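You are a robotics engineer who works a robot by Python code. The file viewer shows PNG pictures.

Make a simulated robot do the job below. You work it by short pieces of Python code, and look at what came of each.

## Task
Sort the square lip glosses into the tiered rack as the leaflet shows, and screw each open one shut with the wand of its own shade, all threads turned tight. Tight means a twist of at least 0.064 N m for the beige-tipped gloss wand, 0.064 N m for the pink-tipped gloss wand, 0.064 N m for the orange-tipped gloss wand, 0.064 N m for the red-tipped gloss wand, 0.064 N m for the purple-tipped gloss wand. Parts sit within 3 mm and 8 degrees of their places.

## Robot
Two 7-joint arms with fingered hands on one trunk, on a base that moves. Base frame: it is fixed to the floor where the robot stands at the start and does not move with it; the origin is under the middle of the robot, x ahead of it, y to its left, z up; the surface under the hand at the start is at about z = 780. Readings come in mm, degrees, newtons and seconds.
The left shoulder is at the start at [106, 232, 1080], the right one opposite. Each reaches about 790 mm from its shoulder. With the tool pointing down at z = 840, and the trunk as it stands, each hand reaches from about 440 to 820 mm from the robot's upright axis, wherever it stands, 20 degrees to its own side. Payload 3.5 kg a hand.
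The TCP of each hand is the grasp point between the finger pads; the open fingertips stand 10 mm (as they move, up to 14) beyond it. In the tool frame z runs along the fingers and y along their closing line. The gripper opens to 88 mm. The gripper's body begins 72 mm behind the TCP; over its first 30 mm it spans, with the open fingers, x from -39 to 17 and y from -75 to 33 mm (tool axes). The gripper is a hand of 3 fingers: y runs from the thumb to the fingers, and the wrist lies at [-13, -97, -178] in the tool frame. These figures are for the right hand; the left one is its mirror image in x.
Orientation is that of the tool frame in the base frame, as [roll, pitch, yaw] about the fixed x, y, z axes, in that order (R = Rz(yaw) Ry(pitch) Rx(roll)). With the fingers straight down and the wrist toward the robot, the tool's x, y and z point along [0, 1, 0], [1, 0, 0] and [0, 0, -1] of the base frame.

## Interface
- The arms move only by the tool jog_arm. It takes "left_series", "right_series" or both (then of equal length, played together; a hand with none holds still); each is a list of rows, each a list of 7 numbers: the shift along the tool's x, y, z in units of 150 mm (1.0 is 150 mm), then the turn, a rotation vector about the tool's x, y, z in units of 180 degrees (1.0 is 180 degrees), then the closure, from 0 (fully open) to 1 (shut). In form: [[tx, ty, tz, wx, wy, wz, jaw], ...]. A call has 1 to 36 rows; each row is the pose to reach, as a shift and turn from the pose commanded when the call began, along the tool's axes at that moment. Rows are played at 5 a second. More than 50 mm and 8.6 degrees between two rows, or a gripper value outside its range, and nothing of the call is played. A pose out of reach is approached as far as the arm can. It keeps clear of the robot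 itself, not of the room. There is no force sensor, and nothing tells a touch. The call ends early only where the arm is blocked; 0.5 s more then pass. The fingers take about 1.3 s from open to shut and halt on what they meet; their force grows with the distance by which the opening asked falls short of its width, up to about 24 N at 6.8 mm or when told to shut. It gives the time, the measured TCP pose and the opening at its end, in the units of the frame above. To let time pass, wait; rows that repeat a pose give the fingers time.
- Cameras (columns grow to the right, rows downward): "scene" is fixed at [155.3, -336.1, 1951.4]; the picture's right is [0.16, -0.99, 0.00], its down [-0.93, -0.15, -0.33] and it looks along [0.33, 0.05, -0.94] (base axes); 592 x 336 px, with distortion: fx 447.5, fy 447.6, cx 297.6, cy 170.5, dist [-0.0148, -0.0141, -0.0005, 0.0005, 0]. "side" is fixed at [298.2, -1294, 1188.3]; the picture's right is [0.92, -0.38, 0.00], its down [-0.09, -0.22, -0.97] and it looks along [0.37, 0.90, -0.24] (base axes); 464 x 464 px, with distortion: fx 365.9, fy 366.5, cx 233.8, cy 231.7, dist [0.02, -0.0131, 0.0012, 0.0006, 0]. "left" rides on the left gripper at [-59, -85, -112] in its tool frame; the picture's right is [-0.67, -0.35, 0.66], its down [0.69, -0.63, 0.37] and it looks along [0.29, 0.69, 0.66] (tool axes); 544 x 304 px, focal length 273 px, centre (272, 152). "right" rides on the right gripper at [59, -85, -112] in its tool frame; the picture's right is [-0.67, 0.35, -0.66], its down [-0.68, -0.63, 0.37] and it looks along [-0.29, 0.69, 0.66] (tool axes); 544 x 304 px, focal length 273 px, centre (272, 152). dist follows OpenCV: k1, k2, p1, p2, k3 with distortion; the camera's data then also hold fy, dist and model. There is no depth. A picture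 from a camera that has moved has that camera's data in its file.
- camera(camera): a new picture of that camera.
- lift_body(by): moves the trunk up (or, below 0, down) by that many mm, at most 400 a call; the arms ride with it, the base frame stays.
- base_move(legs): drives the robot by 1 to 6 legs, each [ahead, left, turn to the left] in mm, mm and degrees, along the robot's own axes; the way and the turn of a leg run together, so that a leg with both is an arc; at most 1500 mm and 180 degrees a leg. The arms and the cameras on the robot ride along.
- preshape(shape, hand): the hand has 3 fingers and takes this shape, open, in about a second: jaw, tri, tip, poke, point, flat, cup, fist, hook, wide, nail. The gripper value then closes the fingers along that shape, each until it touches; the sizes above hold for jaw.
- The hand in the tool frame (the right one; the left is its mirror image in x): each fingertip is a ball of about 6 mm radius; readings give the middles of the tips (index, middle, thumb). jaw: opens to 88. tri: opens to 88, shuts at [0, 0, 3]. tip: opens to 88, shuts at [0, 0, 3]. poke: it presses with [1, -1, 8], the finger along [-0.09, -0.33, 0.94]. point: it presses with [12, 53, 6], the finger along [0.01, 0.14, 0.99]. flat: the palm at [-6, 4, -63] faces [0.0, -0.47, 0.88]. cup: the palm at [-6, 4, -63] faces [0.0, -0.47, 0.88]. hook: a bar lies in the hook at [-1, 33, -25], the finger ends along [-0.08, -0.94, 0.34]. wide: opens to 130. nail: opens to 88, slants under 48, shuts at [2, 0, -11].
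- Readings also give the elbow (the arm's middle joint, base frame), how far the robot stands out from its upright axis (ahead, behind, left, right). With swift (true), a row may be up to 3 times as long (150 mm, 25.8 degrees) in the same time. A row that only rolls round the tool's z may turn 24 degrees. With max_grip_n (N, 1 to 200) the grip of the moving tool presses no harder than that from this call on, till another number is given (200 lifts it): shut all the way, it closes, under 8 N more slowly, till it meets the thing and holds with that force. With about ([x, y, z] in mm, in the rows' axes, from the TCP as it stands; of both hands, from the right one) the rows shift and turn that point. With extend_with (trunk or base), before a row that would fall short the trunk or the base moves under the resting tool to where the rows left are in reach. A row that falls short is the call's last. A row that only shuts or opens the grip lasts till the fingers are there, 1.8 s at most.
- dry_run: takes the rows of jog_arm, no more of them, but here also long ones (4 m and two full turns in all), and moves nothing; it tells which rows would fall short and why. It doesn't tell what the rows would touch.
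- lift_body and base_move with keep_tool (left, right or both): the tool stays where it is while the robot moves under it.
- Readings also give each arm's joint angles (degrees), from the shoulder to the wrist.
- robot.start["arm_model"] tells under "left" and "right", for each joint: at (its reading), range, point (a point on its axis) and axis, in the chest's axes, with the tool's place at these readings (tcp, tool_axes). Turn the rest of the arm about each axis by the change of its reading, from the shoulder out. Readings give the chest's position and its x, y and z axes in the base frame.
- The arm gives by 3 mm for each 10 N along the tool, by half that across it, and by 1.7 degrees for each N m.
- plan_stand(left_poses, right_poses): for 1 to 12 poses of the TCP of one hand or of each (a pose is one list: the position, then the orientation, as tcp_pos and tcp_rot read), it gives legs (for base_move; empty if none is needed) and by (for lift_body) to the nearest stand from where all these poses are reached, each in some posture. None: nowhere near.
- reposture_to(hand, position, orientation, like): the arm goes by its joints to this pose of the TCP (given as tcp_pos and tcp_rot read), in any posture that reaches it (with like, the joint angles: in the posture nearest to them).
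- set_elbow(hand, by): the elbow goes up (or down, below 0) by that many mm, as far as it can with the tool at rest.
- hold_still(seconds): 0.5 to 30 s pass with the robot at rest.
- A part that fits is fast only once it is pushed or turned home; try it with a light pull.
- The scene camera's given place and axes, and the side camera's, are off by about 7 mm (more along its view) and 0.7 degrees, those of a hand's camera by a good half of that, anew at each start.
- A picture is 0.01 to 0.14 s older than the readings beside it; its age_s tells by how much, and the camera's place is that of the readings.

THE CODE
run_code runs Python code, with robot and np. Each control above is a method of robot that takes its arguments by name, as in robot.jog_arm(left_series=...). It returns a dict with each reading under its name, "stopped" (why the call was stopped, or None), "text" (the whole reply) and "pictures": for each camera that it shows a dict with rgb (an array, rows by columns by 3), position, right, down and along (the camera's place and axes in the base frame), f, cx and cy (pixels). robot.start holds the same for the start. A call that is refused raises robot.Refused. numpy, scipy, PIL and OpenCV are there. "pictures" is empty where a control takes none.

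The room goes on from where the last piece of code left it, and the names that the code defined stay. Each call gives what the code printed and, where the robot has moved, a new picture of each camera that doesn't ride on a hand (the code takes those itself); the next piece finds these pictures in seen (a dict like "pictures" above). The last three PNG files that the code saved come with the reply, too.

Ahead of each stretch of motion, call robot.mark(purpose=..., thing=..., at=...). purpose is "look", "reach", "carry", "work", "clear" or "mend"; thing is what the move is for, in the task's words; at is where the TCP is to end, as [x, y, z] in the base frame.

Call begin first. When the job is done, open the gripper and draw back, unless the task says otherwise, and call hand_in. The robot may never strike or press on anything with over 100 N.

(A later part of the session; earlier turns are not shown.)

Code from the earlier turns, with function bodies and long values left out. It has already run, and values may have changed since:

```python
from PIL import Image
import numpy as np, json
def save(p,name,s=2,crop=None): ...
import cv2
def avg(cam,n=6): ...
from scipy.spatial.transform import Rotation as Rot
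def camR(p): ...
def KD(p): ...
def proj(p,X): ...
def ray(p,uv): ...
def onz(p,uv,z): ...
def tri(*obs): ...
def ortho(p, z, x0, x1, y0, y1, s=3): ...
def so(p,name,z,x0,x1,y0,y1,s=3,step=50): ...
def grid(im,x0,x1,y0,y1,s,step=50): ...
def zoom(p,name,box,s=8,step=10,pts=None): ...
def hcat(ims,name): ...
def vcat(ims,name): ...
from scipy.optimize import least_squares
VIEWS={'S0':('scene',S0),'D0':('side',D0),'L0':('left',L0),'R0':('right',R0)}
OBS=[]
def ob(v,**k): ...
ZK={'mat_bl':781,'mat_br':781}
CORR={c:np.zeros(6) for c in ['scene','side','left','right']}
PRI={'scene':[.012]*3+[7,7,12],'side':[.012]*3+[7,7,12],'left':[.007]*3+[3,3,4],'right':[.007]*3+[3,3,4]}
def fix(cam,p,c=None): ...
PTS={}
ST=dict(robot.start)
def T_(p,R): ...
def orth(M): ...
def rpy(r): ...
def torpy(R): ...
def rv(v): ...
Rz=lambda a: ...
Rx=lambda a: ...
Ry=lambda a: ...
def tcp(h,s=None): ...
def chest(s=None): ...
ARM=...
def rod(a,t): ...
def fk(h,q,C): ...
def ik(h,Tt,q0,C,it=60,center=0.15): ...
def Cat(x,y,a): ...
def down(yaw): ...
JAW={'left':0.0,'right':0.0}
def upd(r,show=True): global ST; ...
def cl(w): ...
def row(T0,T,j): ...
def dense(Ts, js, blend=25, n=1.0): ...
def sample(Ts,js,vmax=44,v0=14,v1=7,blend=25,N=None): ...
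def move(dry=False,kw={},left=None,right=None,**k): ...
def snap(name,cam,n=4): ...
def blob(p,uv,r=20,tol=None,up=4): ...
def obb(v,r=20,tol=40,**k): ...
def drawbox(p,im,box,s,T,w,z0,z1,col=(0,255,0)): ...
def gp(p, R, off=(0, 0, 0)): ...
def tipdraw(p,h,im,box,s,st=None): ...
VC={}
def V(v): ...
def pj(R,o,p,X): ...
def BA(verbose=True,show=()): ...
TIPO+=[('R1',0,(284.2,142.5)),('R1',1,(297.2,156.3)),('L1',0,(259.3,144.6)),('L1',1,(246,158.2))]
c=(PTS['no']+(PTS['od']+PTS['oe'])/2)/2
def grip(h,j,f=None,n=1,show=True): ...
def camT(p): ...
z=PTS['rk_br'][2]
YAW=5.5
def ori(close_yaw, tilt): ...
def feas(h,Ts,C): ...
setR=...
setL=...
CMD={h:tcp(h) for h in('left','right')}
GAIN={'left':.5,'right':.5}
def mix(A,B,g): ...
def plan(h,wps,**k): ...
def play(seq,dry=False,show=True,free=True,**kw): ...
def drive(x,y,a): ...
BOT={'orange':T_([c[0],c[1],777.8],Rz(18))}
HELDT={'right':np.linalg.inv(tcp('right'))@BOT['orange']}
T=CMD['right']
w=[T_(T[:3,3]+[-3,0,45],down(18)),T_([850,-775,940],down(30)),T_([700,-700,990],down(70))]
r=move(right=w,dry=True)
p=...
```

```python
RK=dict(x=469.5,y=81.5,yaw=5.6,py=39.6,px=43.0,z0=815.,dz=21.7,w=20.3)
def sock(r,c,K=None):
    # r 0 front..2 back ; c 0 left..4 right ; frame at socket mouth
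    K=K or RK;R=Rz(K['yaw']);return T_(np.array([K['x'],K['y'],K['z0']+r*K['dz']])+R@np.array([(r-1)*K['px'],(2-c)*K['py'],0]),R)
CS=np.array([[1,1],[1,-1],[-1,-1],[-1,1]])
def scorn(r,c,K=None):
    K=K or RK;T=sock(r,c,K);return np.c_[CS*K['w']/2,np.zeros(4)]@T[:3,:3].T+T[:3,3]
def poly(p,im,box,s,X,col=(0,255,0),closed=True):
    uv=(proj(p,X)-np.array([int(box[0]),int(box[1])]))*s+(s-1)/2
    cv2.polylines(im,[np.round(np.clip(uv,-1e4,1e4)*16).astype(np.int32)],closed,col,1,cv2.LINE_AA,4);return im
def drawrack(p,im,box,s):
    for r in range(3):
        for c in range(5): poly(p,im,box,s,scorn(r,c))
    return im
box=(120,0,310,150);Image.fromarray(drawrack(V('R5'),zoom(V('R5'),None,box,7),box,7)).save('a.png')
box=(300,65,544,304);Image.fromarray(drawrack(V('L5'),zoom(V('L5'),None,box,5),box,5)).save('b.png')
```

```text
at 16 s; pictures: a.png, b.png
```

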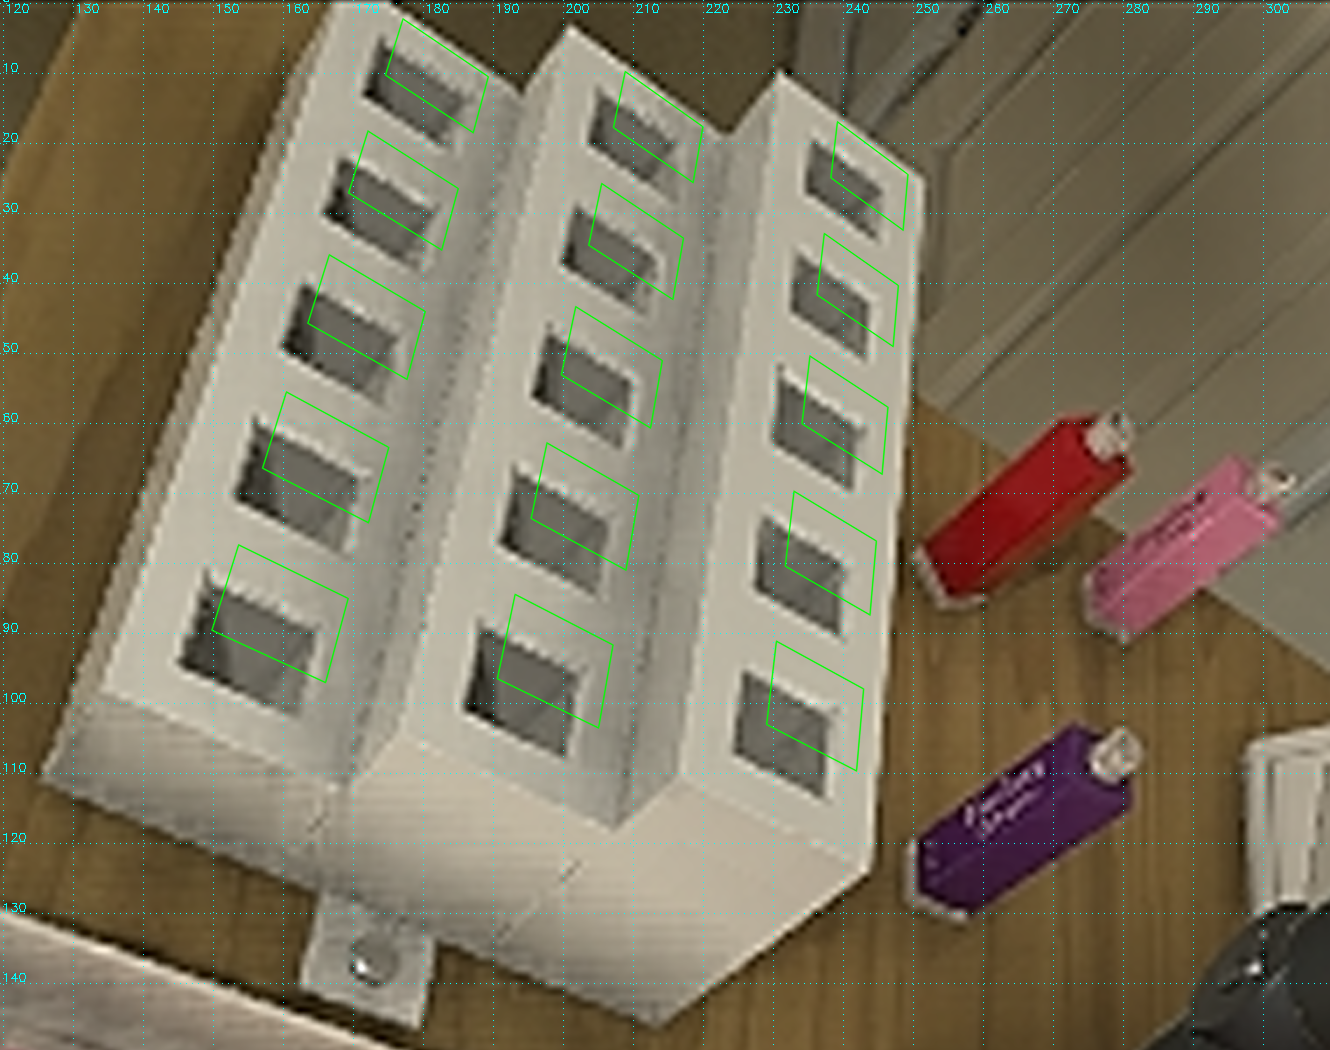

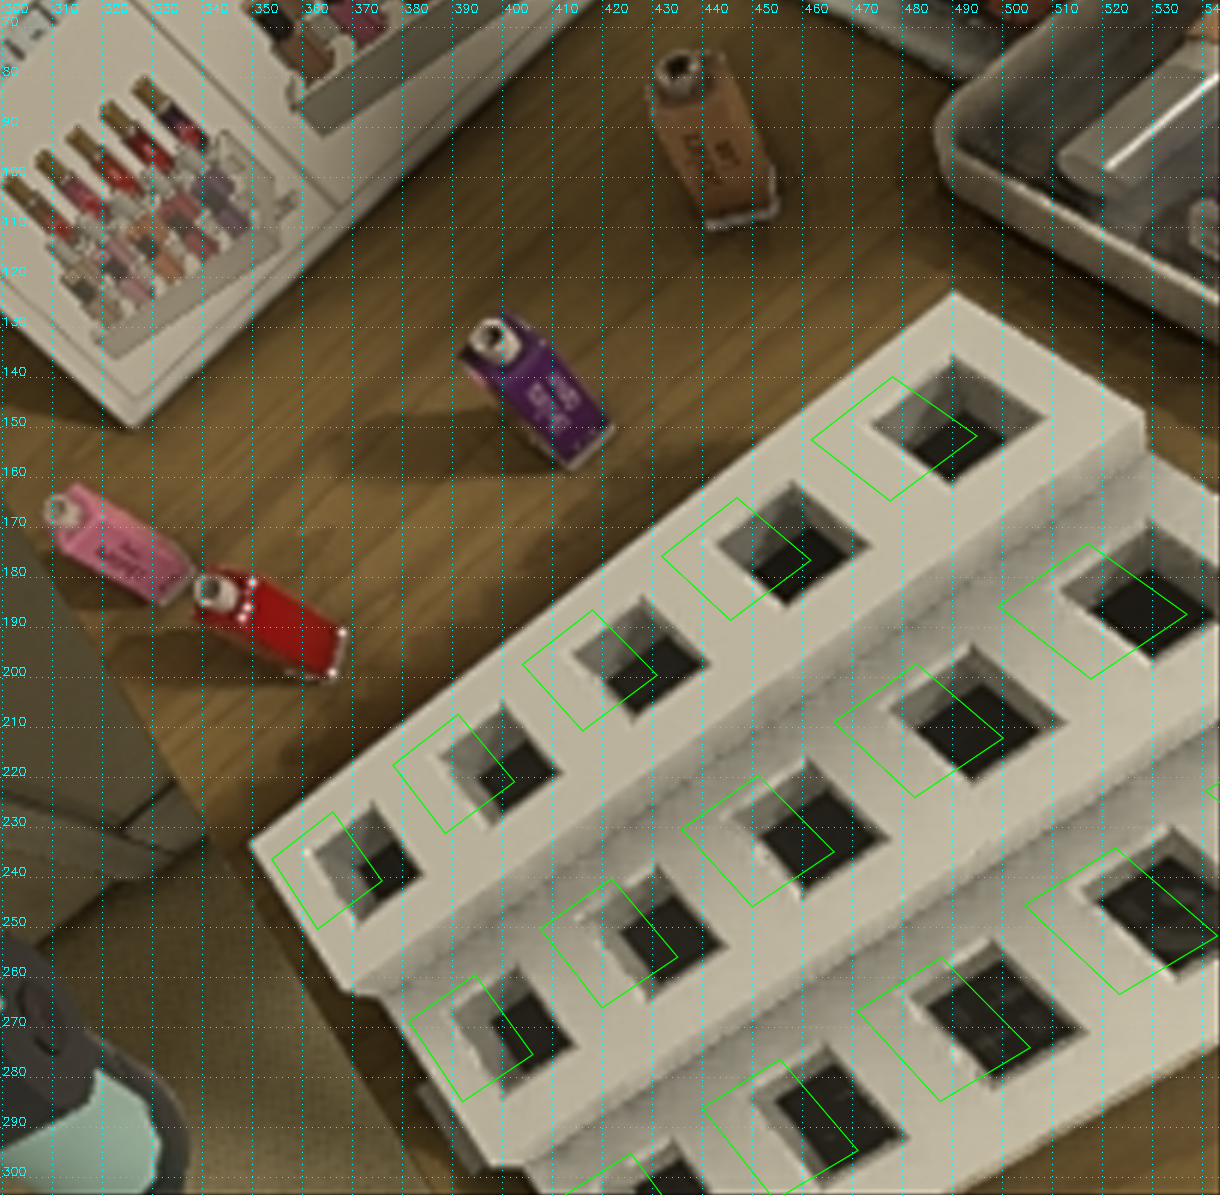

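```python
from scipy.ndimage import map_coordinates, gaussian_filter1d
RO={}  # view -> list of (r,c,k,uv) corner obs ; RE: view -> list of (r,c,k,t,uv) edge points
RE={}
RKN=['x','y','yaw','py','px','z0','dz','w']
EP={'L0':0,'R0':0,'L1':1,'R1':1,'R2':1,'R3':1,'R3a':1,'R4':1};EO={0:np.zeros(3),1:np.zeros(3)}
def epT(e,eo=None):
    eo=EO[e] if eo is None else eo; c=np.array([500,-300,0.]);R=Rz(eo[2]);return R,c-R@c+np.array([eo[0],eo[1],0])
def V(v):
    cam,p=VIEWS[v]; q=fix(cam,p,CORR[cam]+VC.get(v,np.zeros(6)))
    if v in EP:
        R,t=epT(EP[v]);q['position']=R@q['position']+t
        for k in('right','down','along'):q[k]=R@q[k]
    return q
VSIG=np.array([.002]*3+[.5]*3)
def rpts(K,rc,ab):
    # rc: n x2 ; ab: n x2 in half widths
    R=Rz(K['yaw']);L=np.c_[(rc[:,0]-1)*K['px']+ab[:,0]*K['w']/2,(2-rc[:,1])*K['py']+ab[:,1]*K['w']/2,rc[:,0]*K['dz']]
    return L@R.T+np.array([K['x'],K['y'],K['z0']])
def BA(verbose=True,show=(),nfev=20):
    cnt={}
    for v,n,uv in OBS: cnt[n]=cnt.get(n,0)+1
    names=sorted(n for n in cnt if cnt[n]>1);cams=list(CORR);idx={n:i for i,n in enumerate(names)}
    vs=[v for v in VIEWS if any(o[0]==v and o[1] in idx for o in OBS) or any(t[0]==v for t in TIPO) or v in RO or v in RE]
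    hv=[v for v in vs if VIEWS[v][0] in('left','right')]
    X0=[PTS[n] if n in PTS else tri(*[(V(v),uv) for v,m,uv in OBS if m==n])[0] for n in names]
    x0=np.concatenate([CORR[c] for c in cams]+[[RK[k] for k in RKN],EO[0],EO[1]]+[VC.get(v,np.zeros(6)) for v in hv]+X0);ov=38;o0=ov+6*len(hv)
    info={}
    for v in vs:
        cam,p=VIEWS[v];l=[(idx[n],uv) for w,n,uv in OBS if w==v and n in idx]
        tp=[(np.linalg.inv(MNOM[cam])@np.append(p['st'][cam+'_fingertips'][f],1))[:3] for w,f,uv in TIPO if w==v]
        ro=RO.get(v,[]);re=RE.get(v,[])
        info[v]=(camR(p),np.array(p['position'],float),[i for i,_ in l],np.array([u for _,u in l]),np.array(tp),np.array([uv for w,f,uv in TIPO if w==v]),
          (np.array([o[:2] for o in ro]),np.array([CS[o[2]] if o[2]>=0 else (0,0) for o in ro]),np.array([o[3] for o in ro])) if ro else None,
          (np.array([o[:2] for o in re]),np.array([CS[o[2]] for o in re]),np.array([CS[(o[2]+1)%4] for o in re]),np.array([o[3] for o in re])) if re else None)
    def res(x,lab=False):
        X=x[o0:].reshape(-1,3);r=[];K=dict(zip(RKN,x[24:32]))
        for v in vs:
            cam,p=VIEWS[v];k=cams.index(cam);R,o,ii,uu,tp,tu,ro,re=info[v];c=x[6*k:6*k+6];msg=[]
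            if len(tp):
                e=pj(Rot.from_rotvec(c[:3]).as_matrix(),c[3:],p,tp)-tu;r.append(e.ravel()/1.0);msg+=['tips',e.round(1).tolist()]
            if v in hv: d=x[ov+6*hv.index(v):ov+6+6*hv.index(v)];c=c+d;r.append(d/VSIG);msg+=['d',np.degrees(d[:3]).round(2),d[3:].round(1)]
            R2=R@Rot.from_rotvec(c[:3]).as_matrix();o2=o+R@c[3:]
            if v in EP:
                Re,te=epT(0,x[32+3*EP[v]:35+3*EP[v]]);R2=Re@R2;o2=Re@o2+te
            if ii:
                e=pj(R2,o2,p,X[ii])-uu;r.append(e.ravel()/0.35)
                if lab: msg+=['rms',np.sqrt((e**2).mean()).round(2),[(names[i],ee.round(1).tolist()) for i,ee in zip(ii,e) if np.abs(ee).max()>0.8]]
            if ro:
                e=pj(R2,o2,p,rpts(K,ro[0],ro[1]))-ro[2];r.append(e.ravel()/0.6);msg+=['corn',np.sqrt((e**2).mean()).round(2)]
            if re:
                A=pj(R2,o2,p,rpts(K,re[0],re[1]));B=pj(R2,o2,p,rpts(K,re[0],re[2]));t=B-A;t/=np.linalg.norm(t,axis=1)[:,None];w=re[3]-A
                e=t[:,0]*w[:,1]-t[:,1]*w[:,0];r.append(e/0.4);msg+=['edge',len(e),np.sqrt((e**2).mean()).round(2)]
            if lab and (verbose is True or v in verbose): print(v,*msg)
        for k,c in enumerate(cams): r.append(x[6*k:6*k+6]/np.array(PRI[c]))
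        r.append(x[32:38]/np.array([3,3,.3]*2))
        for n,z in ZK.items():
            if n in idx: r.append([(X[idx[n],2]-z)/4])
        return np.concatenate(r)
    sc=np.concatenate([np.tile([.005]*3+[1]*3,4),np.ones(14)*.5,np.tile([.005]*3+[1]*3,len(hv)),np.ones(3*len(names))])
    s=least_squares(res,x0,loss='soft_l1',f_scale=2,x_scale=sc,max_nfev=nfev)
    for k,c in enumerate(cams): CORR[c]=s.x[6*k:6*k+6]
    RK.update(zip(RKN,map(float,s.x[24:32])));EO[0]=s.x[32:35];EO[1]=s.x[35:38]
    for k,v in enumerate(hv): VC[v]=s.x[ov+6*k:ov+6+6*k]
    for n in names: PTS[n]=s.x[o0:].reshape(-1,3)[idx[n]]
    if verbose:
        res(s.x,True)
        for c in cams[2:]: print(c,np.degrees(CORR[c][:3]),CORR[c][3:])
        print({k:round(v,2) for k,v in RK.items()},EO)
    for n in show: print(n,PTS[n])
def nominal():
    Ms=[]
    F=np.diag([-1,1,1,1.])
    for v,(cam,p) in VIEWS.items():
        if cam in('left','right'):
            M=np.linalg.inv(tcp(cam,p['st']))@camT(p)
            Ms.append(M if cam=='right' else F@M@F)
    Ms=np.array(Ms);M=T_(Ms[:,:3,3].mean(0),orth(Ms[:,:3,:3].mean(0)))
    return {'right':M,'left':F@M@F},Ms[:,:3,3].std(0)
MNOM,sd=nominal();print(MNOM['right'],sd)
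# corner k: 0 back-left,1 back-right,2 front-right,3 front-left
RO['L0']=[(2,4,1,(481,192.5)),(2,4,2,(501.8,206.8)),(2,4,3,(484.7,221)),(2,4,0,(466,206.5)),(2,1,1,(396,267.7)),(2,1,3,(396.3,297)),(1,3,1,(493,254.7)),(1,3,3,(497.3,286.8))]
RO['L5']=[(2,4,1,(490.3,135.5)),(2,4,2,(509,148.2)),(2,4,3,(490,161.6)),(2,4,0,(473,149.4)),(2,0,1,(374.3,225)),(2,0,3,(371.2,249.4)),(1,3,1,(494,193.3)),(1,3,2,(513,209)),(1,0,2,(414.8,273.3)),(0,3,1,(498,252.5)),(0,3,2,(517,270.4))]
RO['R5']=[(0,4,2,(144.8,94)),(0,4,3,(149.3,82)),(0,4,0,(164.7,89.5)),(1,4,2,(185.8,101)),(1,4,1,(200,107.8)),(2,4,2,(224.2,106.8)),(2,4,1,(237.3,113.5)),(2,0,3,(235.5,19.3)),(0,0,2,(171.2,13.2)),(1,0,2,(203.6,20.4))]
RO['S0']=[(0,0,-1,(131.2,192.6)),(0,4,-1,(190.3,196.4)),(2,0,-1,(131.5,157.3)),(2,4,-1,(191.3,161.2))]
ob('L5',nb=(435.2,77.8),nu=(397.7,131.8),nr=(342.2,182.2),npk=(311.4,166.5),lf_bl=(326,150.5),rk_br=(490.3,122.7),rk_bl=(349.2,233.2))
ob('R5',nu=(280.6,106.8),nr=(279.3,60.8),npk=(302.3,67.7),rk_br=(244.3,123.8),rk_bl=(251.8,25.2))
BA(show=['nb','nu','nr','npk'])
```

```text
[[  -0.67   -0.69   -0.28   59.04]
 [   0.35   -0.63    0.69  -85.23]
 [  -0.66    0.37    0.66 -112.42]
 [   0.      0.      0.      1.  ]] [0.94 0.82 0.38]
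S0 rms 0.15 [] corn 0.16
D0 rms 0.14 []
L0 d [ 0.04 -0.01 -0.04] [-0.  -0.1 -0.1] rms 0.11 [] corn 0.33
R0 d [-0.01 -0.02  0.02] [ 0.  -0.  -0.1] rms 0.1 []
R1 tips [[-0.2, -0.5], [0.8, -0.1]] d [0.02 0.   0.  ] [-0.  -0.1  0. ] rms 0.11 []
L1 tips [[-0.7, -0.4], [0.0, -0.1]] d [-0.04  0.06  0.03] [0.2 0.1 0. ] rms 0.09 []
R2 tips [[-0.3, 0.1], [-0.7, 0.8]] d [-0.    0.01 -0.  ] [ 0.1 -0.   0. ] rms 0.03 []
R5 d [ 0.02  0.04 -0.01] [0.1 0.  0. ] rms 0.14 [] corn 0.28
L5 d [-0.06  0.01  0.01] [0.  0.1 0.1] rms 0.18 [] corn 12.84
left [-0.35  0.22  0.02] [-0.18 -1.6   1.1 ]
right [0.1  0.2  0.15] [-1.24  1.25 -3.15]
{'x': 466.72, 'y': 73.62, 'yaw': 5.17, 'py': 39.91, 'px': 42.09, 'z0': 812.59, 'dz': 22.41, 'w': 20.6} {0: array([-0.66, -0.53, -0.05]), 1: array([-0.73, -2.34, -0.06])}
nb [634.19 -24.47 852.04]
nu [602.06  54.68 853.04]
nr [589.77 156.81 853.19]
npk [646.46 187.4  853.45]
at 16 s; pictures: none, as the robot has not moved
```

```python
RO['L5']=[(o[0],2,o[2],o[3]) if o[0]==0 else o for o in RO['L5']]
BA(False,nfev=10)
def gray(p): return p['rgb'].astype(float)@np.array([.3,.5,.2])
def edges(v,skip=(),win=2.0,minc=22,mask=None):
    p=V(v);G=gray(p);H,W=G.shape;out=[]
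    for r in range(3):
        for c in range(5):
            if (r,c) in skip: continue
            X=scorn(r,c)
            if ((X-p['position'])@p['along']).min()<30: continue
            U=proj(p,X);cen=U.mean(0)
            for k in range(4):
                A,B=U[k],U[(k+1)%4];L=np.linalg.norm(B-A)
                if L<7: continue
                t=(B-A)/L;n=np.array([-t[1],t[0]]);n*=np.sign(n@(cen-A))
                for a,b in((.2,.5),(.5,.8)):
                    ts=np.linspace(a,b,7);ds=np.arange(-win-1.5,win+1.51,.1)
                    Pp=A+ts[:,None,None]*(B-A)+ds[None,:,None]*n
                    if Pp[...,0].min()<1 or Pp[...,1].min()<1 or Pp[...,0].max()>W-2 or Pp[...,1].max()>H-2: continue
                    if mask is not None and mask[Pp[...,1].astype(int),Pp[...,0].astype(int)].any(): continue
                    pr=map_coordinates(G,[Pp[...,1],Pp[...,0]],order=3,mode='nearest').mean(0)
                    col=p['rgb'][int(Pp[3,0,1]),int(Pp[3,0,0])].astype(float)
                    if col.min()<90 or col.max()-col.min()>55: continue
                    g=-gaussian_filter1d(pr,4,order=1)*10;ok=np.abs(ds)<=win
                    pk=[i for i in range(1,len(g)-1) if ok[i] and g[i]>=g[i-1] and g[i]>g[i+1] and g[i]>minc*.5]
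                    if not pk: continue
                    out.append((r,c,k,A+(a+b)/2*(B-A)+ds[pk[0]]*n))
    return out
for v in('L0','L5','R5'): RE[v]=edges(v)
BA(show=['nb','nu','nr','npk'])
box=(120,0,310,150);a=drawrack(V('R5'),zoom(V('R5'),None,box,5,0),box,5)
box=(340,110,544,304);hcat([a,drawrack(V('L5'),zoom(V('L5'),None,box,4,0),box,4)],'a.png')
```

```text
S0 rms 0.16 [] corn 0.1
D0 rms 0.15 []
L0 d [ 0.05 -0.03 -0.02] [-0.  -0.  -0.1] rms 0.15 [] corn 0.38 edge 52 0.42
R0 d [0.01 0.01 0.01] [ 0.1 -0.  -0.1] rms 0.09 []
R1 tips [[-0.4, -0.6], [0.7, -0.2]] d [ 0.01  0.01 -0.01] [-0.1 -0.   0. ] rms 0.12 []
L1 tips [[-0.9, -0.7], [-0.1, -0.3]] d [-0.05  0.06  0.01] [ 0.2  0.1 -0. ] rms 0.09 []
R2 tips [[-0.5, 0.1], [-0.9, 0.8]] d [-0.    0.01 -0.  ] [0.1 0.  0. ] rms 0.03 []
R5 d [0.01 0.05 0.02] [ 0.4  0.  -0. ] rms 0.19 [] corn 0.24 edge 120 0.19
L5 d [-0.07  0.03  0.01] [0.2 0.3 0.1] rms 0.15 [] corn 0.47 edge 96 0.35
left [-0.06 -0.03  0.09] [ 0.71 -0.46  1.04]
right [0.11 0.15 0.3 ] [-0.9   1.27 -2.78]
{'x': 467.13, 'y': 73.77, 'yaw': 5.27, 'py': 39.99, 'px': 42.07, 'z0': 813.51, 'dz': 21.77, 'w': 20.2} {0: array([-1.15, -0.87,  0.01]), 1: array([-1.92, -3.26, -0.  ])}
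nb [634.6  -24.29 852.1 ]
nu [602.65  54.94 852.98]
nr [590.55 157.13 853.28]
npk [647.54 187.82 853.47]
at 16 s; pictures: a.png
```

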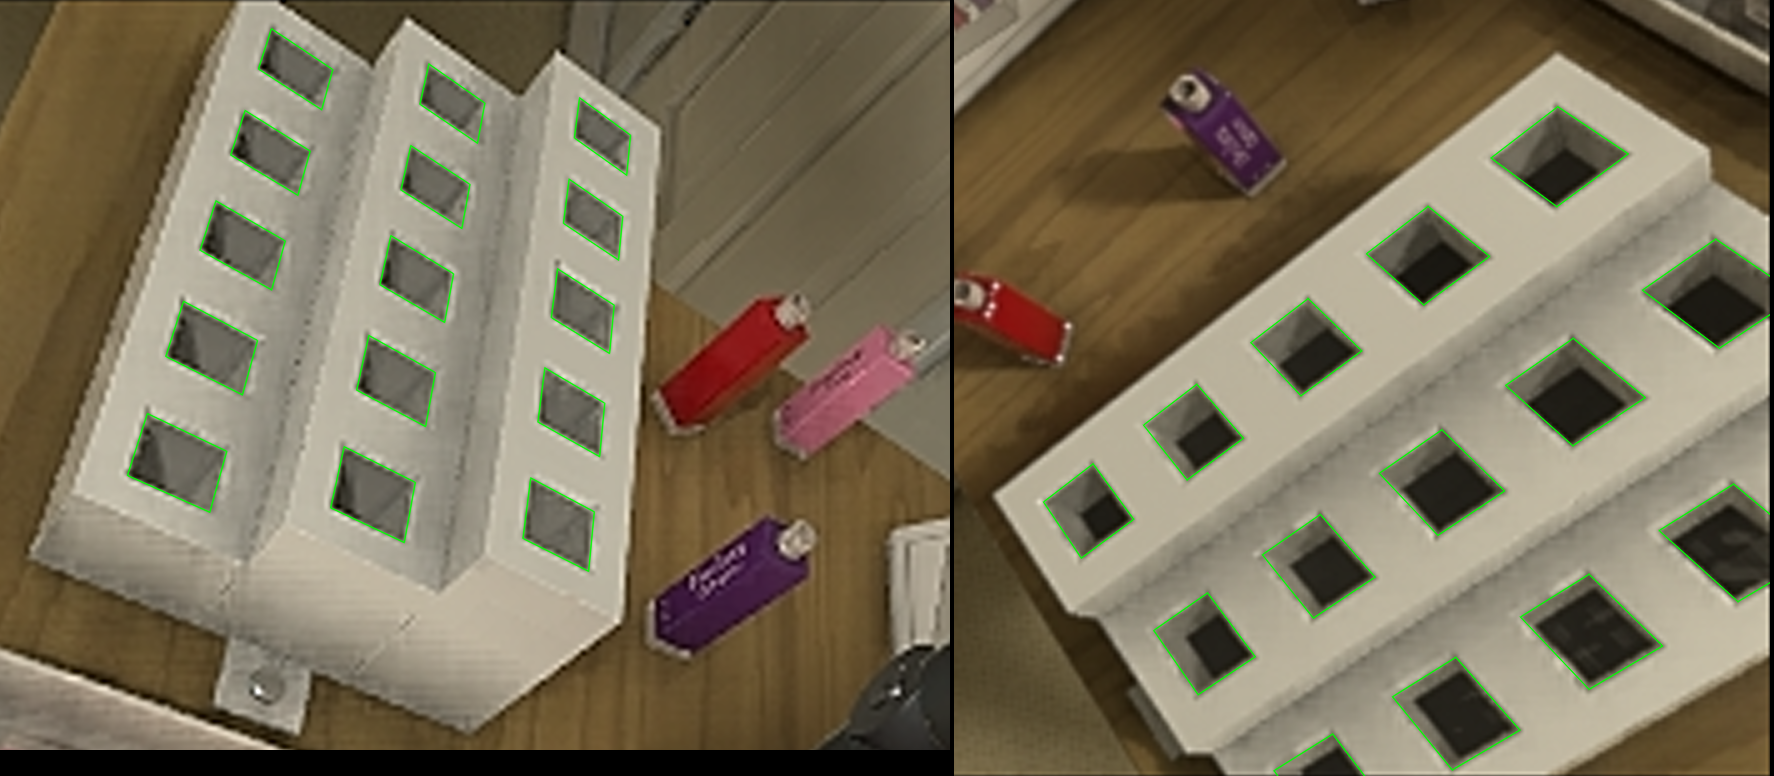

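```python
p=V('L5')
for rc,fl in [((2,4),(491,143.7)),((2,3),(459.5,168.3)),((1,3),(494.5,200.8)),((1,4),(529.5,177))]:
    A=scorn(*rc)[1];zs=np.arange(0,60,.25);e=[np.linalg.norm(proj(p,A-[0,0,d])[0]-fl) for d in zs];print('depth',zs[np.argmin(e)],min(e))
for ab,uv in [((-63,-100),(125.3,111)),((63,-100),(213.5,146.3))]:
    A=np.array([RK['x'],RK['y'],0])+Rz(RK['yaw'])@np.array([*ab,0]);zs=np.arange(770,790,.25);e=[np.linalg.norm(proj(V('R5'),A+[0,0,d])[0]-uv) for d in zs];print('table',zs[np.argmin(e)],min(e))
hcat([zoom(V('R3a'),None,(195,170,305,250),8),zoom(V('R5'),None,(195,165,305,250),8)],'a.png')
```

```text
depth 19.75 1.7195951613192084
depth 20.5 2.474102715869358
depth 24.75 2.594490958319485
depth 26.0 1.1512551836630165
table 779.5 0.7235935585327897
table 779.25 0.5551215716678655
at 16 s; pictures: a.png
```

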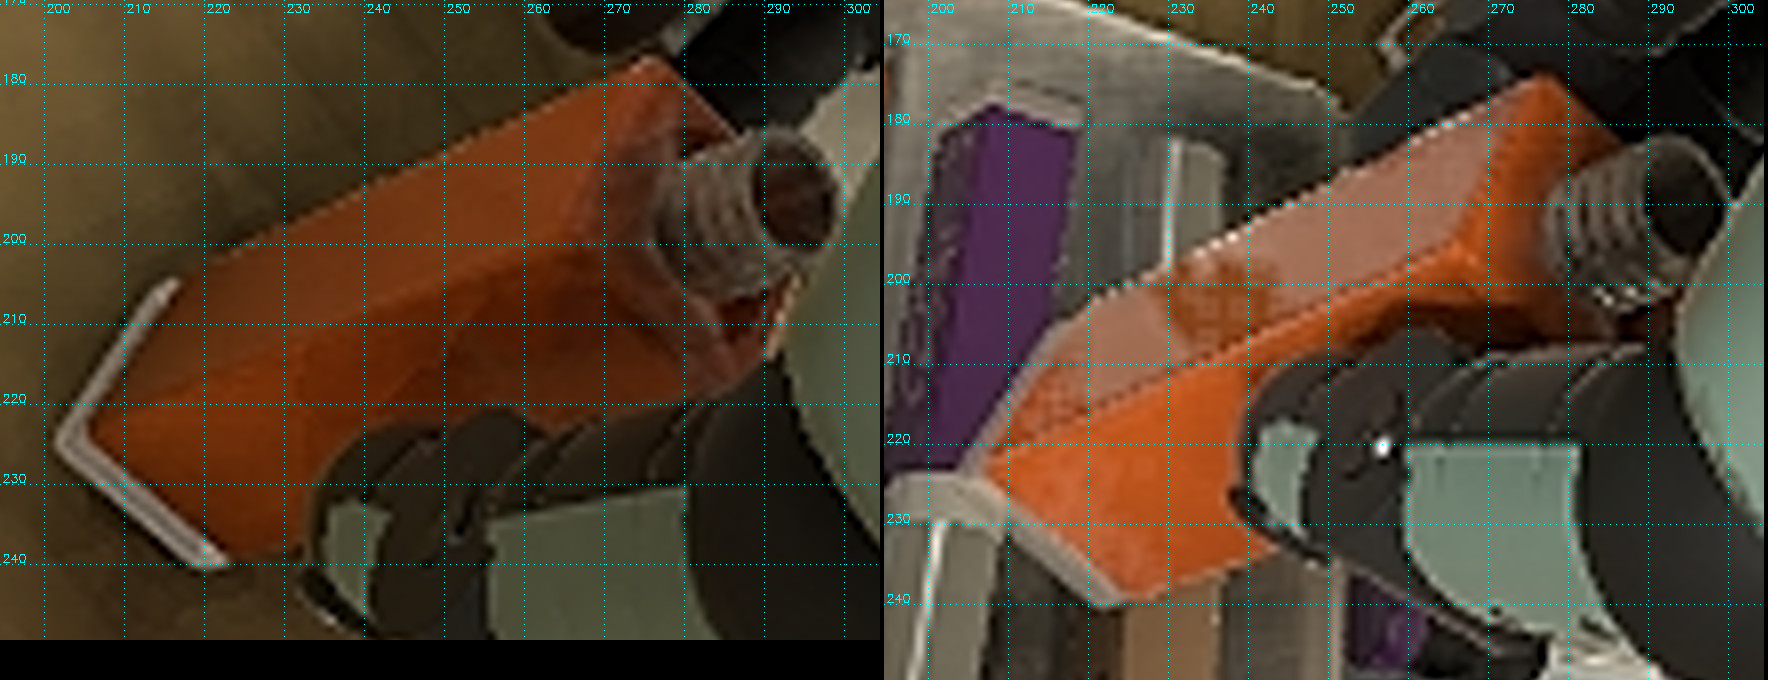

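```python
ob('R3a',no=(293.8,192.8),oc=(201.2,225.2),od=(220,241),oe=(215,203.7))
BA(['R3a','R2','R1'],show=['no','oc','od','oe'],nfev=8)
def toolcam(h):
    # calibrated camera in the tool frame, as a picture-like dict
    M=MNOM[h];c=CORR[h];R=M[:3,:3]@Rot.from_rotvec(c[:3]).as_matrix()
    return dict(position=M[:3,3]+M[:3,:3]@c[3:],right=R[:,0],down=R[:,1],along=R[:,2],f=272.7,cx=272.,cy=152.)
def vtcp(v):
    h=VIEWS[v][0];return camT(V(v))@np.linalg.inv(camT(toolcam(h)))
Ti=np.linalg.inv(vtcp('R3a'));tc=toolcam('right')
inh={n:(Ti@np.append(PTS[n],1))[:3] for n in('no','oc','od','oe')};print(inh)
new={n:onz(tc,uv,inh[n][2]) for n,uv in dict(no=(295,189.2),oc=(203,224),od=(221.8,240.3),oe=(216,202.8)).items()};print(new)
print((new['od']+new['oe'])/2,(inh['od']+inh['oe'])/2)
for rc,a,b in [((2,4),(484.5,200.3),(491,143.7)),((2,3),(455,227.5),(459.5,168.3))]:
    X=tri((V('L0'),a),(V('L5'),b));print(X,np.linalg.inv(sock(*rc))@np.append(X[0],1))
```

```text
R1 tips [[-0.4, -0.7], [0.8, -0.2]] d [ 0.02  0.   -0.  ] [-0.  -0.1 -0. ] rms 0.15 []
R2 tips [[-0.5, 0.0], [-0.8, 0.8]] d [0.02 0.   0.01] [ 0.3 -0.2 -0.1] rms 0.31 []
R3a d [-0.02  0.01 -0.01] [-0.4  0.3  0.3] rms 0.31 []
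left [-0.04 -0.03  0.07] [ 0.7  -0.38  1.19]
right [0.16 0.16 0.32] [-0.95  1.5  -2.34]
{'x': 467.24, 'y': 73.75, 'yaw': 5.27, 'py': 39.99, 'px': 42.06, 'z0': 813.46, 'dz': 21.74, 'w': 20.19} {0: array([-1.3 , -0.86,  0.01]), 1: array([-1.97, -3.14, -0.02])}
no [ 929.28 -756.14  852.24]
oc [ 917.74 -750.42  779.44]
od [ 925.16 -768.12  775.97]
oe [ 935.49 -745.15  778.91]
{'no': array([ -1.57,  -1.1 , -21.24]), 'oc': array([  7.52, -10.33,  51.54]), 'od': array([-11.6 ,  -8.72,  55.04]), 'oe': array([ 7.08,  8.18, 52.08])}
{'no': array([ -1.61,   1.58, -21.24]), 'oc': array([ 6.71, -8.99, 51.54]), 'od': array([-12.07,  -7.83,  55.04]), 'oe': array([ 6.89,  9.3 , 52.08])}
[-2.59  0.73 53.56] [-2.26 -0.27 53.56]
(array([521.71,  -7.21, 852.57]), [0.6, 0.6]) [ 4.74 -5.64 -4.38  1.  ]
(array([516.26,  32.35, 855.92]), [0.5, 0.5]) [ 2.95 -5.74 -1.03  1.  ]
at 16 s; pictures: none, as the robot has not moved
```

```python
YAW=RK['yaw']
foot={'right':np.array([-2.2,0.8,52.])}
S=sock(0,2)[:3,3];R=down(YAW+90)
wr=[T_([450,-20,945],down(90)),gp(S+[0,0,35],R,foot['right']),gp(S+[0,0,7],R,foot['right'])]
pk=PTS['npk']
wl=[(gp([pk[0]-25,pk[1],930],down(8),(2,0,0)),cl(44)),gp([pk[0],pk[1],872],down(8),(2,0,0))]
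r=move(right=wr,left=wl,dry=True)
if 'every row' in r['text']:
    robot.mark(purpose='carry',thing='orange open gloss',at=[425,70,838])
    move(right=wr,left=wl)
    p=snap('R6','right');box=(100,60,330,304)
    a=drawrack(p,zoom(p,None,box,4),box,4)
    p=snap('L6','left');box=(230,130,400,290);b=zoom(p,None,box,5);drawbox(p,b,box,5,T_([pk[0],pk[1],0],Rz(8)),18,780,844);tipdraw(p,'left',b,box,5)
    hcat([a,b],'a.png');print(ST['left_fingertips'])
```

```text
10 rows; every row is in reach
left fingertips at the last pose, as now bent (base frame): [[695.0, 188.0, 871.0], [694.0, 202.0, 870.0], [596.0, 179.0, 872.0]]
right fingertips at the last pose, as now bent (base frame): [[417.0, 77.0, 868.0], [430.0, 79.0, 870.0], [423.0, 53.0, 870.0]]
left t 19.2 n 10 pos [643.6 185.8 872.1] err [-4.28  0.    0.1 ] [0.07 0.21 0.1 ] w 43.5 q [ 85.  39. -55.  73.  73. -88.  78.] elb [ 312.  351. 1020.]
right t 19.2 n 10 pos [421.5  68.8 872.3] err [-1.75 -0.09 -0.16] [0.2  0.02 0.03] w 11.3 q [ 71.  31. -42. 103. 106. -94.  12.] elb [ 355. -283.  945.]
[[-4.4, 28.4, 3.2], [9.5, 28.1, 2.5], [-0.9, -28.1, 2.2]]
at 19 s; pictures: scene, side, a.png
```

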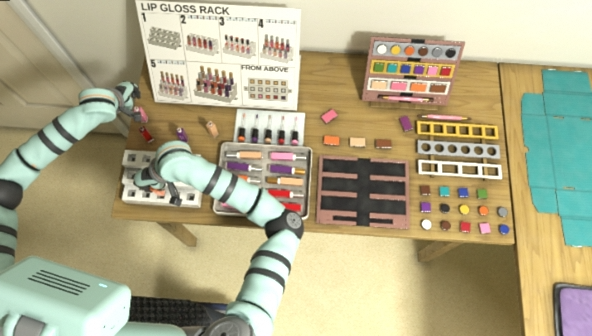

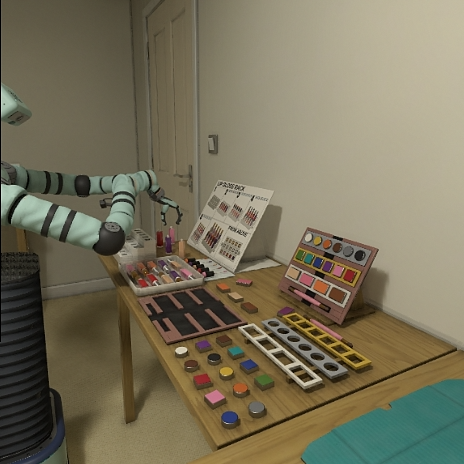

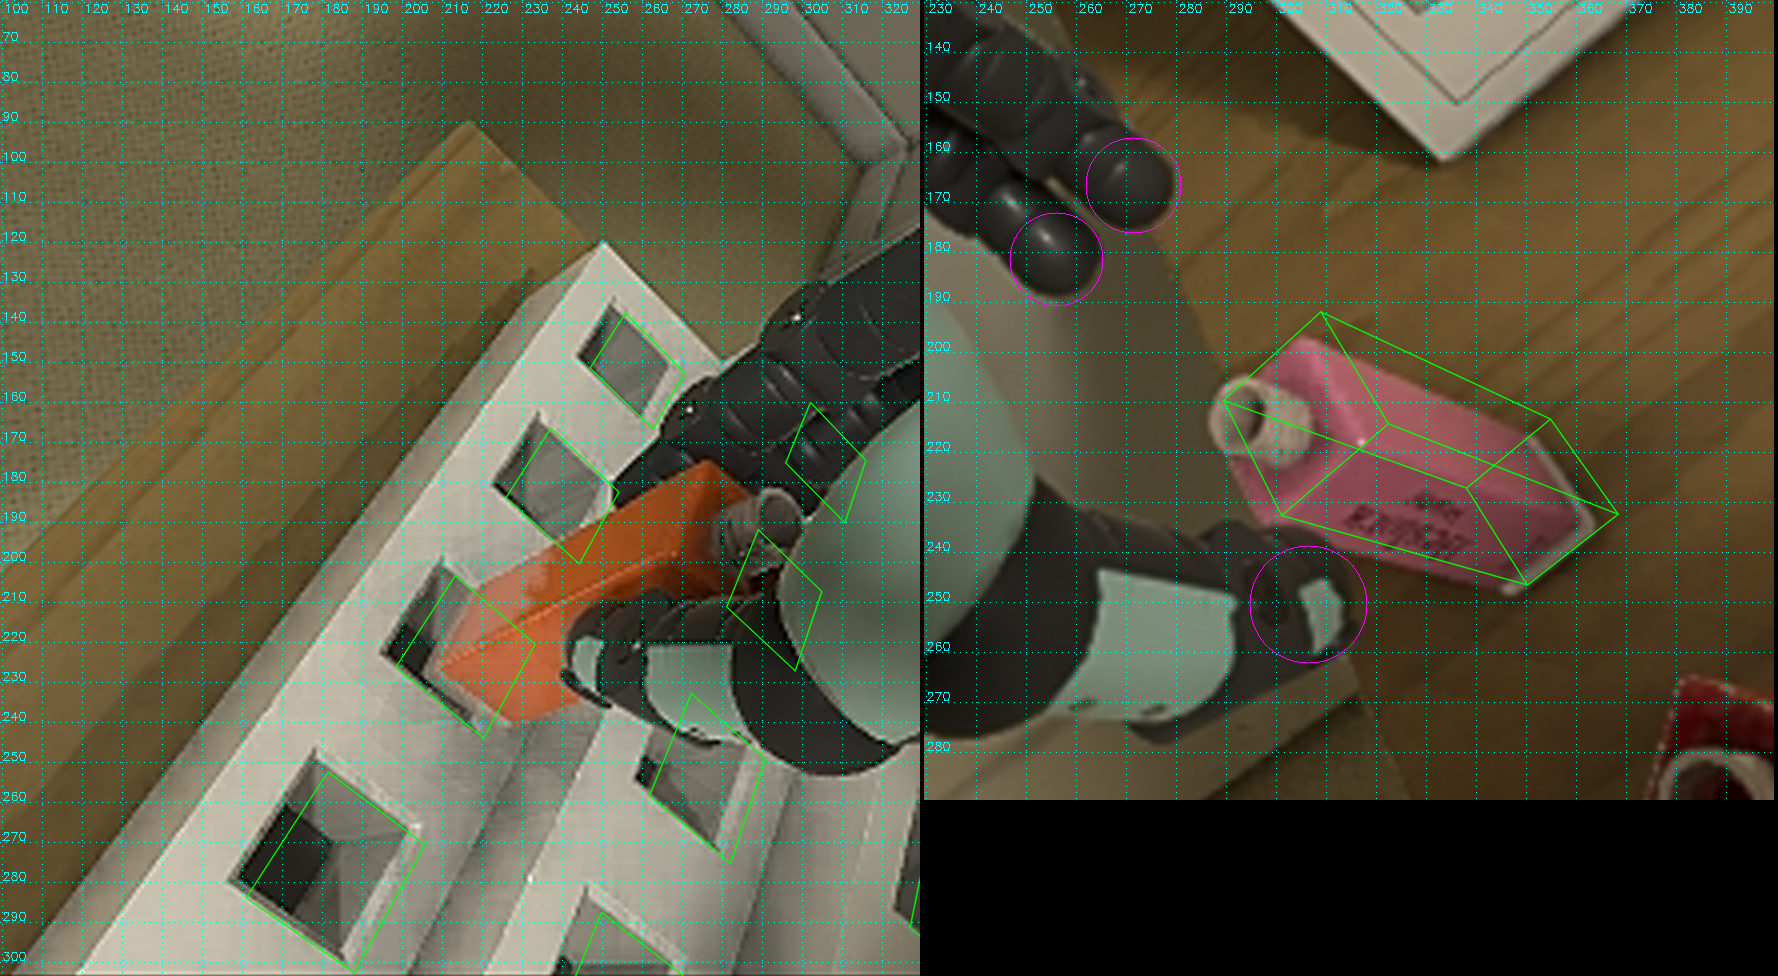

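```python
snap('R6b','right');snap('L6b','left')
for v in('R5','R6','R6b','L5','L6','L6b'):
    h,p=VIEWS[v];T=camT(p)@np.linalg.inv(MNOM[h]);print(v,T[:3,3],tcp(h,p['st'])[:3,3],p['age_s'])
print(CMD['right'][:3,3],CMD['left'][:3,3],ST['chest position'],ST['chest axes'],ST['robot x, y, heading'],ST['trunk travel left (down, up)'])
print(VIEWS['R5'][1]['st']['chest position'],VIEWS['R5'][1]['st']['chest axes'])
print(np.abs(VIEWS['R6'][1]['rgb'].astype(int)-VIEWS['R6b'][1]['rgb']).mean())
for h in CMD: print(h,fk(h,ST[h+'_joint angles'],chest())[0][:3,3])
zoom(V('R6b'),'a.png',(140,110,320,304),6)
```

```text
R5 [ 484.67 -184.88  991.22] [ 484.3 -182.9  991.6] 0.039
R6 [421.95  68.41 871.67] [421.5  68.8 872.3] 0.045
R6b [421.95  68.41 871.67] [421.5  68.8 872.3] 0.045
L5 [ 466.33  127.04 1088.68] [ 465.8  128.5 1088.6] 0.038
L6 [645.16 186.57 871.71] [643.6 185.8 872.1] 0.045
L6b [645.16 186.57 871.71] [643.6 185.8 872.1] 0.045
[422.37  68.85 872.38] [645.74 185.8  872.05] [5.1, -3.7, 1066.6] [[0.9641, 0.0991, -0.2463], [-0.1023, 0.9948, -0.0002], [0.245, 0.0254, 0.9692]] [-46.1, -7.0, 5.9] [-150.0, 304.0]
[4.6, -5.6, 1066.4] [[0.9642, 0.0994, -0.2459], [-0.1023, 0.9948, 0.0008], [0.2447, 0.0244, 0.9693]]
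0.5954169085397317
left [641.5  186.27 875.15]
right [419.46  68.98 875.1 ]
at 19 s; pictures: a.png
```

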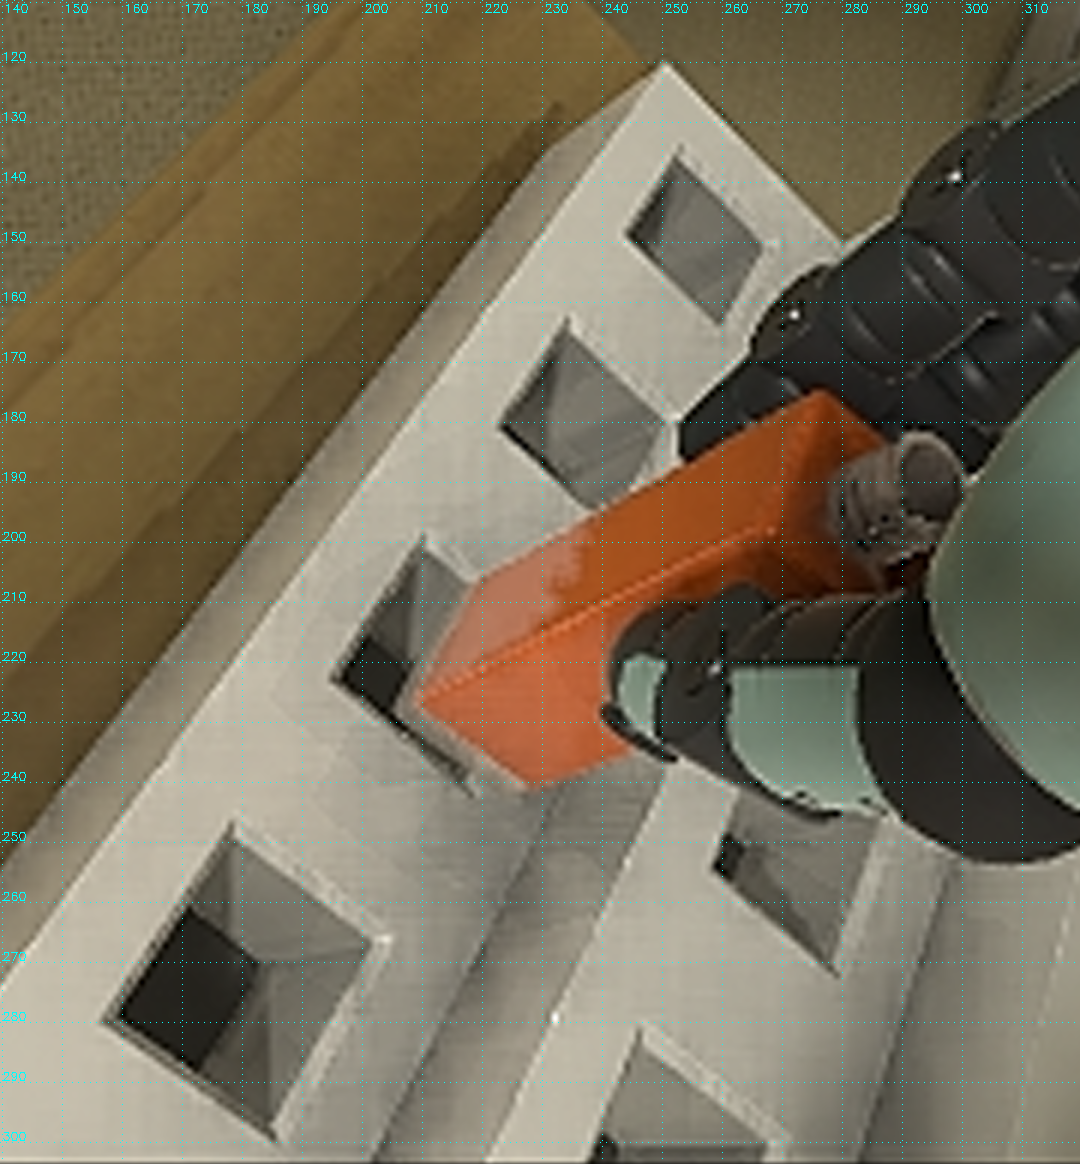

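```python
RO['R6']=[(0,2,3,(210,198.8)),(0,2,2,(194.5,222.3)),(0,2,1,(218.5,242.3)),(0,3,3,(178,246.7)),(0,3,2,(156.5,279.5)),(0,1,3,(234,162.3)),(0,1,2,(222.5,180)),(0,0,3,(253,135)),(0,0,2,(243.7,148.8)),(1,3,3,(246.5,280.5)),(1,2,2,(257.8,254.5))]
ob('L6',npk=(293.2,211.8),lf_bl=(333.6,162))
TIPO+=[('L6',0,(271.3,166.6)),('L6',1,(256,180.7))]
BA(False,nfev=10)
def handmask(h,extra=None):
    m=np.zeros((304,544),np.uint8)
    cv2.fillPoly(m,[np.array([(248,180),(285,138),(350,90),(544,150),(544,304),(330,304),(330,258),(275,252),(222,245),(200,226),(215,200)],np.int32)],1)
    return (m if h=='right' else m[:,::-1]).astype(bool)
RE['R6']=edges('R6',mask=handmask('right'),win=2.5)
BA(show=['nb','nu','nr','npk'])
box=(140,110,320,304);Image.fromarray(drawrack(V('R6'),zoom(V('R6'),None,box,5,0),box,5)).save('a.png')
for v in('R6','L6'): print(vtcp(v)[:3,3])
```

```text
S0 rms 0.15 [] corn 0.06
D0 rms 0.16 []
L0 d [ 0.02 -0.04 -0.04] [-0.   0.1 -0. ] rms 0.15 [] corn 0.34 edge 52 0.43
R0 d [-0.04  0.03  0.02] [0.1 0.  0. ] rms 0.1 []
R1 tips [[-0.6, -0.5], [0.3, -0.2]] d [-0.02  0.01  0.01] [-0. -0. -0.] rms 0.16 []
L1 tips [[-0.5, -0.3], [0.4, -0.2]] d [-0.05  0.1   0.02] [ 0.3  0.1 -0. ] rms 0.1 []
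R2 tips [[-0.7, -0.1], [-1.2, 0.5]] d [ 0.03 -0.    0.02] [ 0.3 -0.3 -0. ] rms 0.27 []
R3a d [ 0.    0.02 -0.01] [-0.3  0.2  0.2] rms 0.27 []
R5 d [ 0.02 -0.07  0.01] [ 0.1 -0.1 -0.2] rms 0.19 [] corn 0.24 edge 120 0.2
L5 d [-0.18 -0.    0.04] [0.1 0.7 0. ] rms 0.14 [] corn 0.43 edge 96 0.36
R6 d [ 0.01  0.21 -0.03] [0.6 0.4 0. ] corn 0.96 edge 27 0.61
L6 tips [[-0.9, -0.9], [-0.5, -0.6]] d [ 0.03  0.03 -0.02] [ 0.3 -0.1 -0. ] rms 0.1 []
left [-0.24 -0.13  0.04] [ 0.98 -1.2  -1.84]
right [0.29 0.23 0.18] [-1.09  1.91 -4.79]
{'x': 464.92, 'y': 73.86, 'yaw': 5.47, 'py': 40.16, 'px': 42.26, 'z0': 813.76, 'dz': 21.86, 'w': 20.38} {0: array([-1.39, -0.28,  0.02]), 1: array([-0.88, -1.65,  0.06])}
nb [632.62 -23.68 853.52]
nu [600.94  55.48 853.54]
nr [588.5  158.05 853.8 ]
npk [645.67 189.25 854.12]
[422.98  68.73 872.32]
[645.21 186.17 871.52]
at 19 s; pictures: a.png
```

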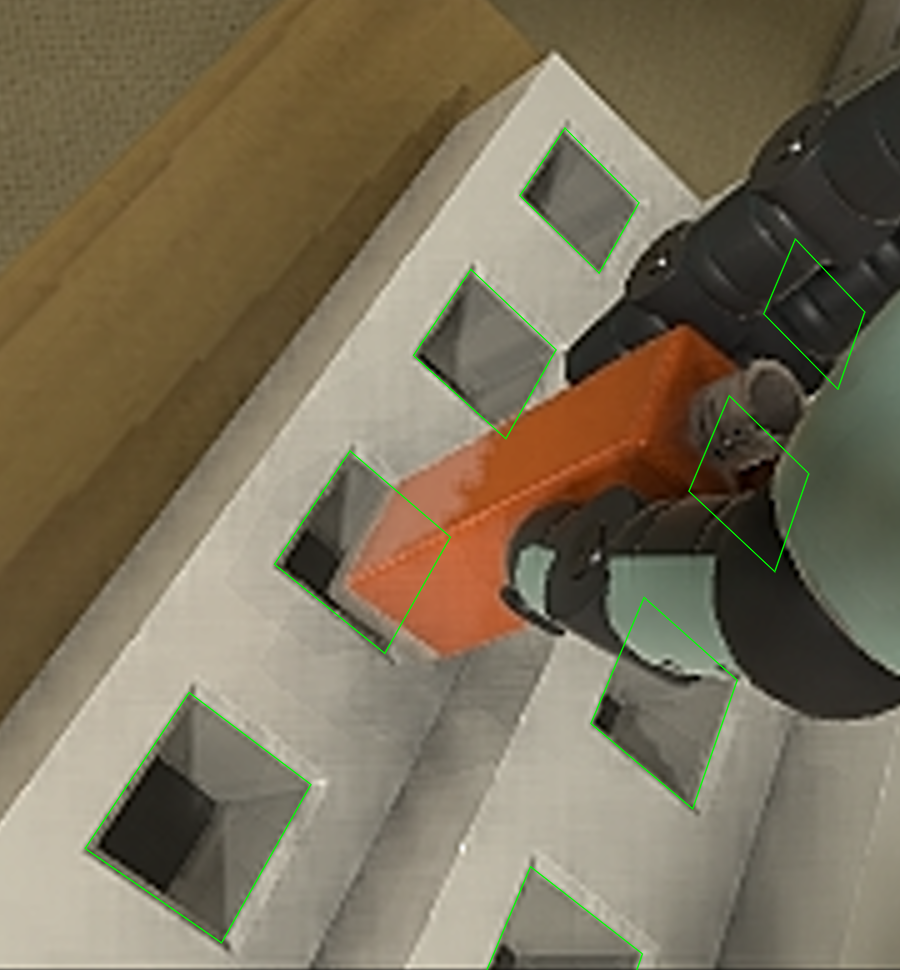

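```python
p=V('R6')
A=rpts(RK,np.array([[0,3]]),np.array([[.94,.94]]))[0];zs=np.arange(0,60,.25);e=[np.linalg.norm(proj(p,A-[0,0,d])[0]-(183,270.5)) for d in zs];print('depth',zs[np.argmin(e)],min(e))
Ti=np.linalg.inv(vtcp('R3a'));tc=toolcam('right')
inh={n:(Ti@np.append(PTS[n],1))[:3] for n in('no','oc','od','oe')};print(inh,[PTS[n] for n in inh])
zoom(p,'a.png',(195,190,255,255),14)
```

```text
depth 25.25 0.22284668169261
{'no': array([ -0.36,  -3.68, -23.87]), 'oc': array([  8.46, -12.69,  48.37]), 'od': array([-11.06, -10.36,  53.28]), 'oe': array([ 8.05,  5.7 , 48.94])} [array([ 928.31, -753.63,  855.08]), array([ 917.07, -748.1 ,  782.83]), array([ 925.32, -765.96,  777.95]), array([ 934.69, -742.82,  782.26])]
at 19 s; pictures: a.png
```

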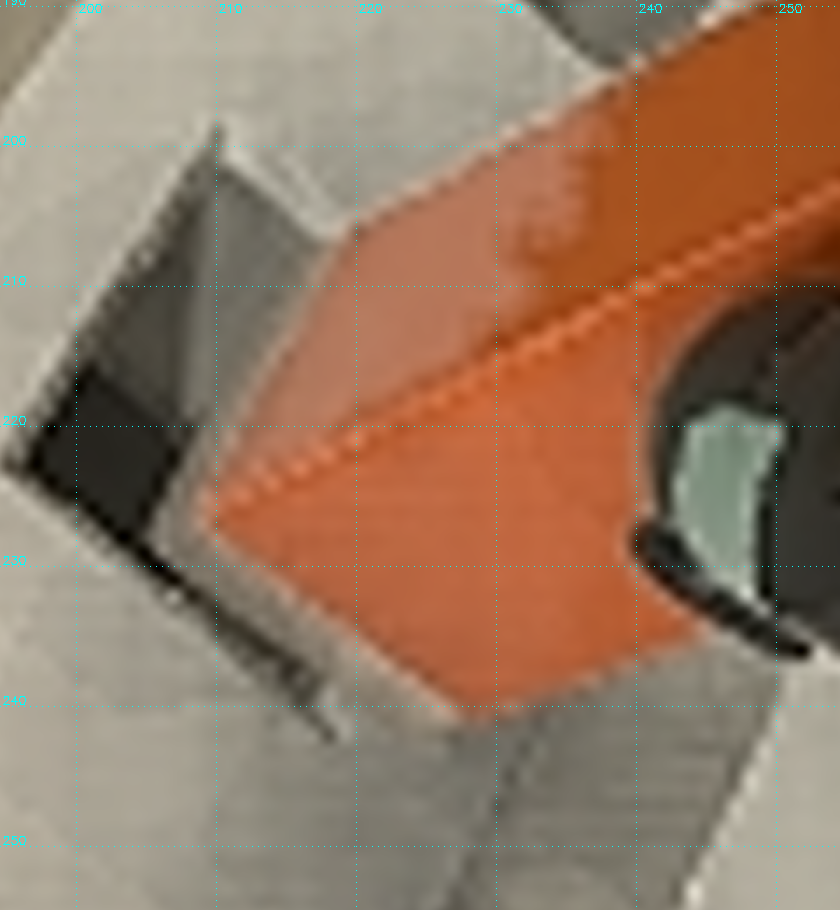

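```python
zf=49.5
a=np.array([onz(tc,u,zf) for u in[(201.2,225.2),(220,241),(215,203.7)]]);b=np.array([onz(tc,u,zf) for u in[(204.7,228),(224.3,243.5),(218,205.8)]])
print(a,b,(a[1]+a[2])/2,(b[1]+b[2])/2)
nk=onz(tc,(294.7,189),zf-73);print(nk)
ft=(b[1]+b[2])/2
T=vtcp('R6');Si=np.linalg.inv(sock(0,2))
for x in list(b)+[ft,nk]: print((Si@T@np.append(x,1))[:3])
```

```text
[[  7.88 -12.2   49.5 ]
 [ -9.07 -12.42  49.5 ]
 [  7.93   6.1   49.5 ]] [[  4.84 -12.16  49.5 ]
 [-12.69 -11.87  49.5 ]
 [  5.26   6.39  49.5 ]] [-0.57 -3.16 49.5 ] [-3.72 -2.74 49.5 ]
[ -0.38  -0.78 -23.5 ]
[ -4.89 -13.03   9.  ]
[ 12.64 -12.81   8.99]
[-5.23  5.53  9.08]
[ 3.7  -3.64  9.04]
[ 0.42 -1.99 82.05]
at 19 s; pictures: none, as the robot has not moved
```

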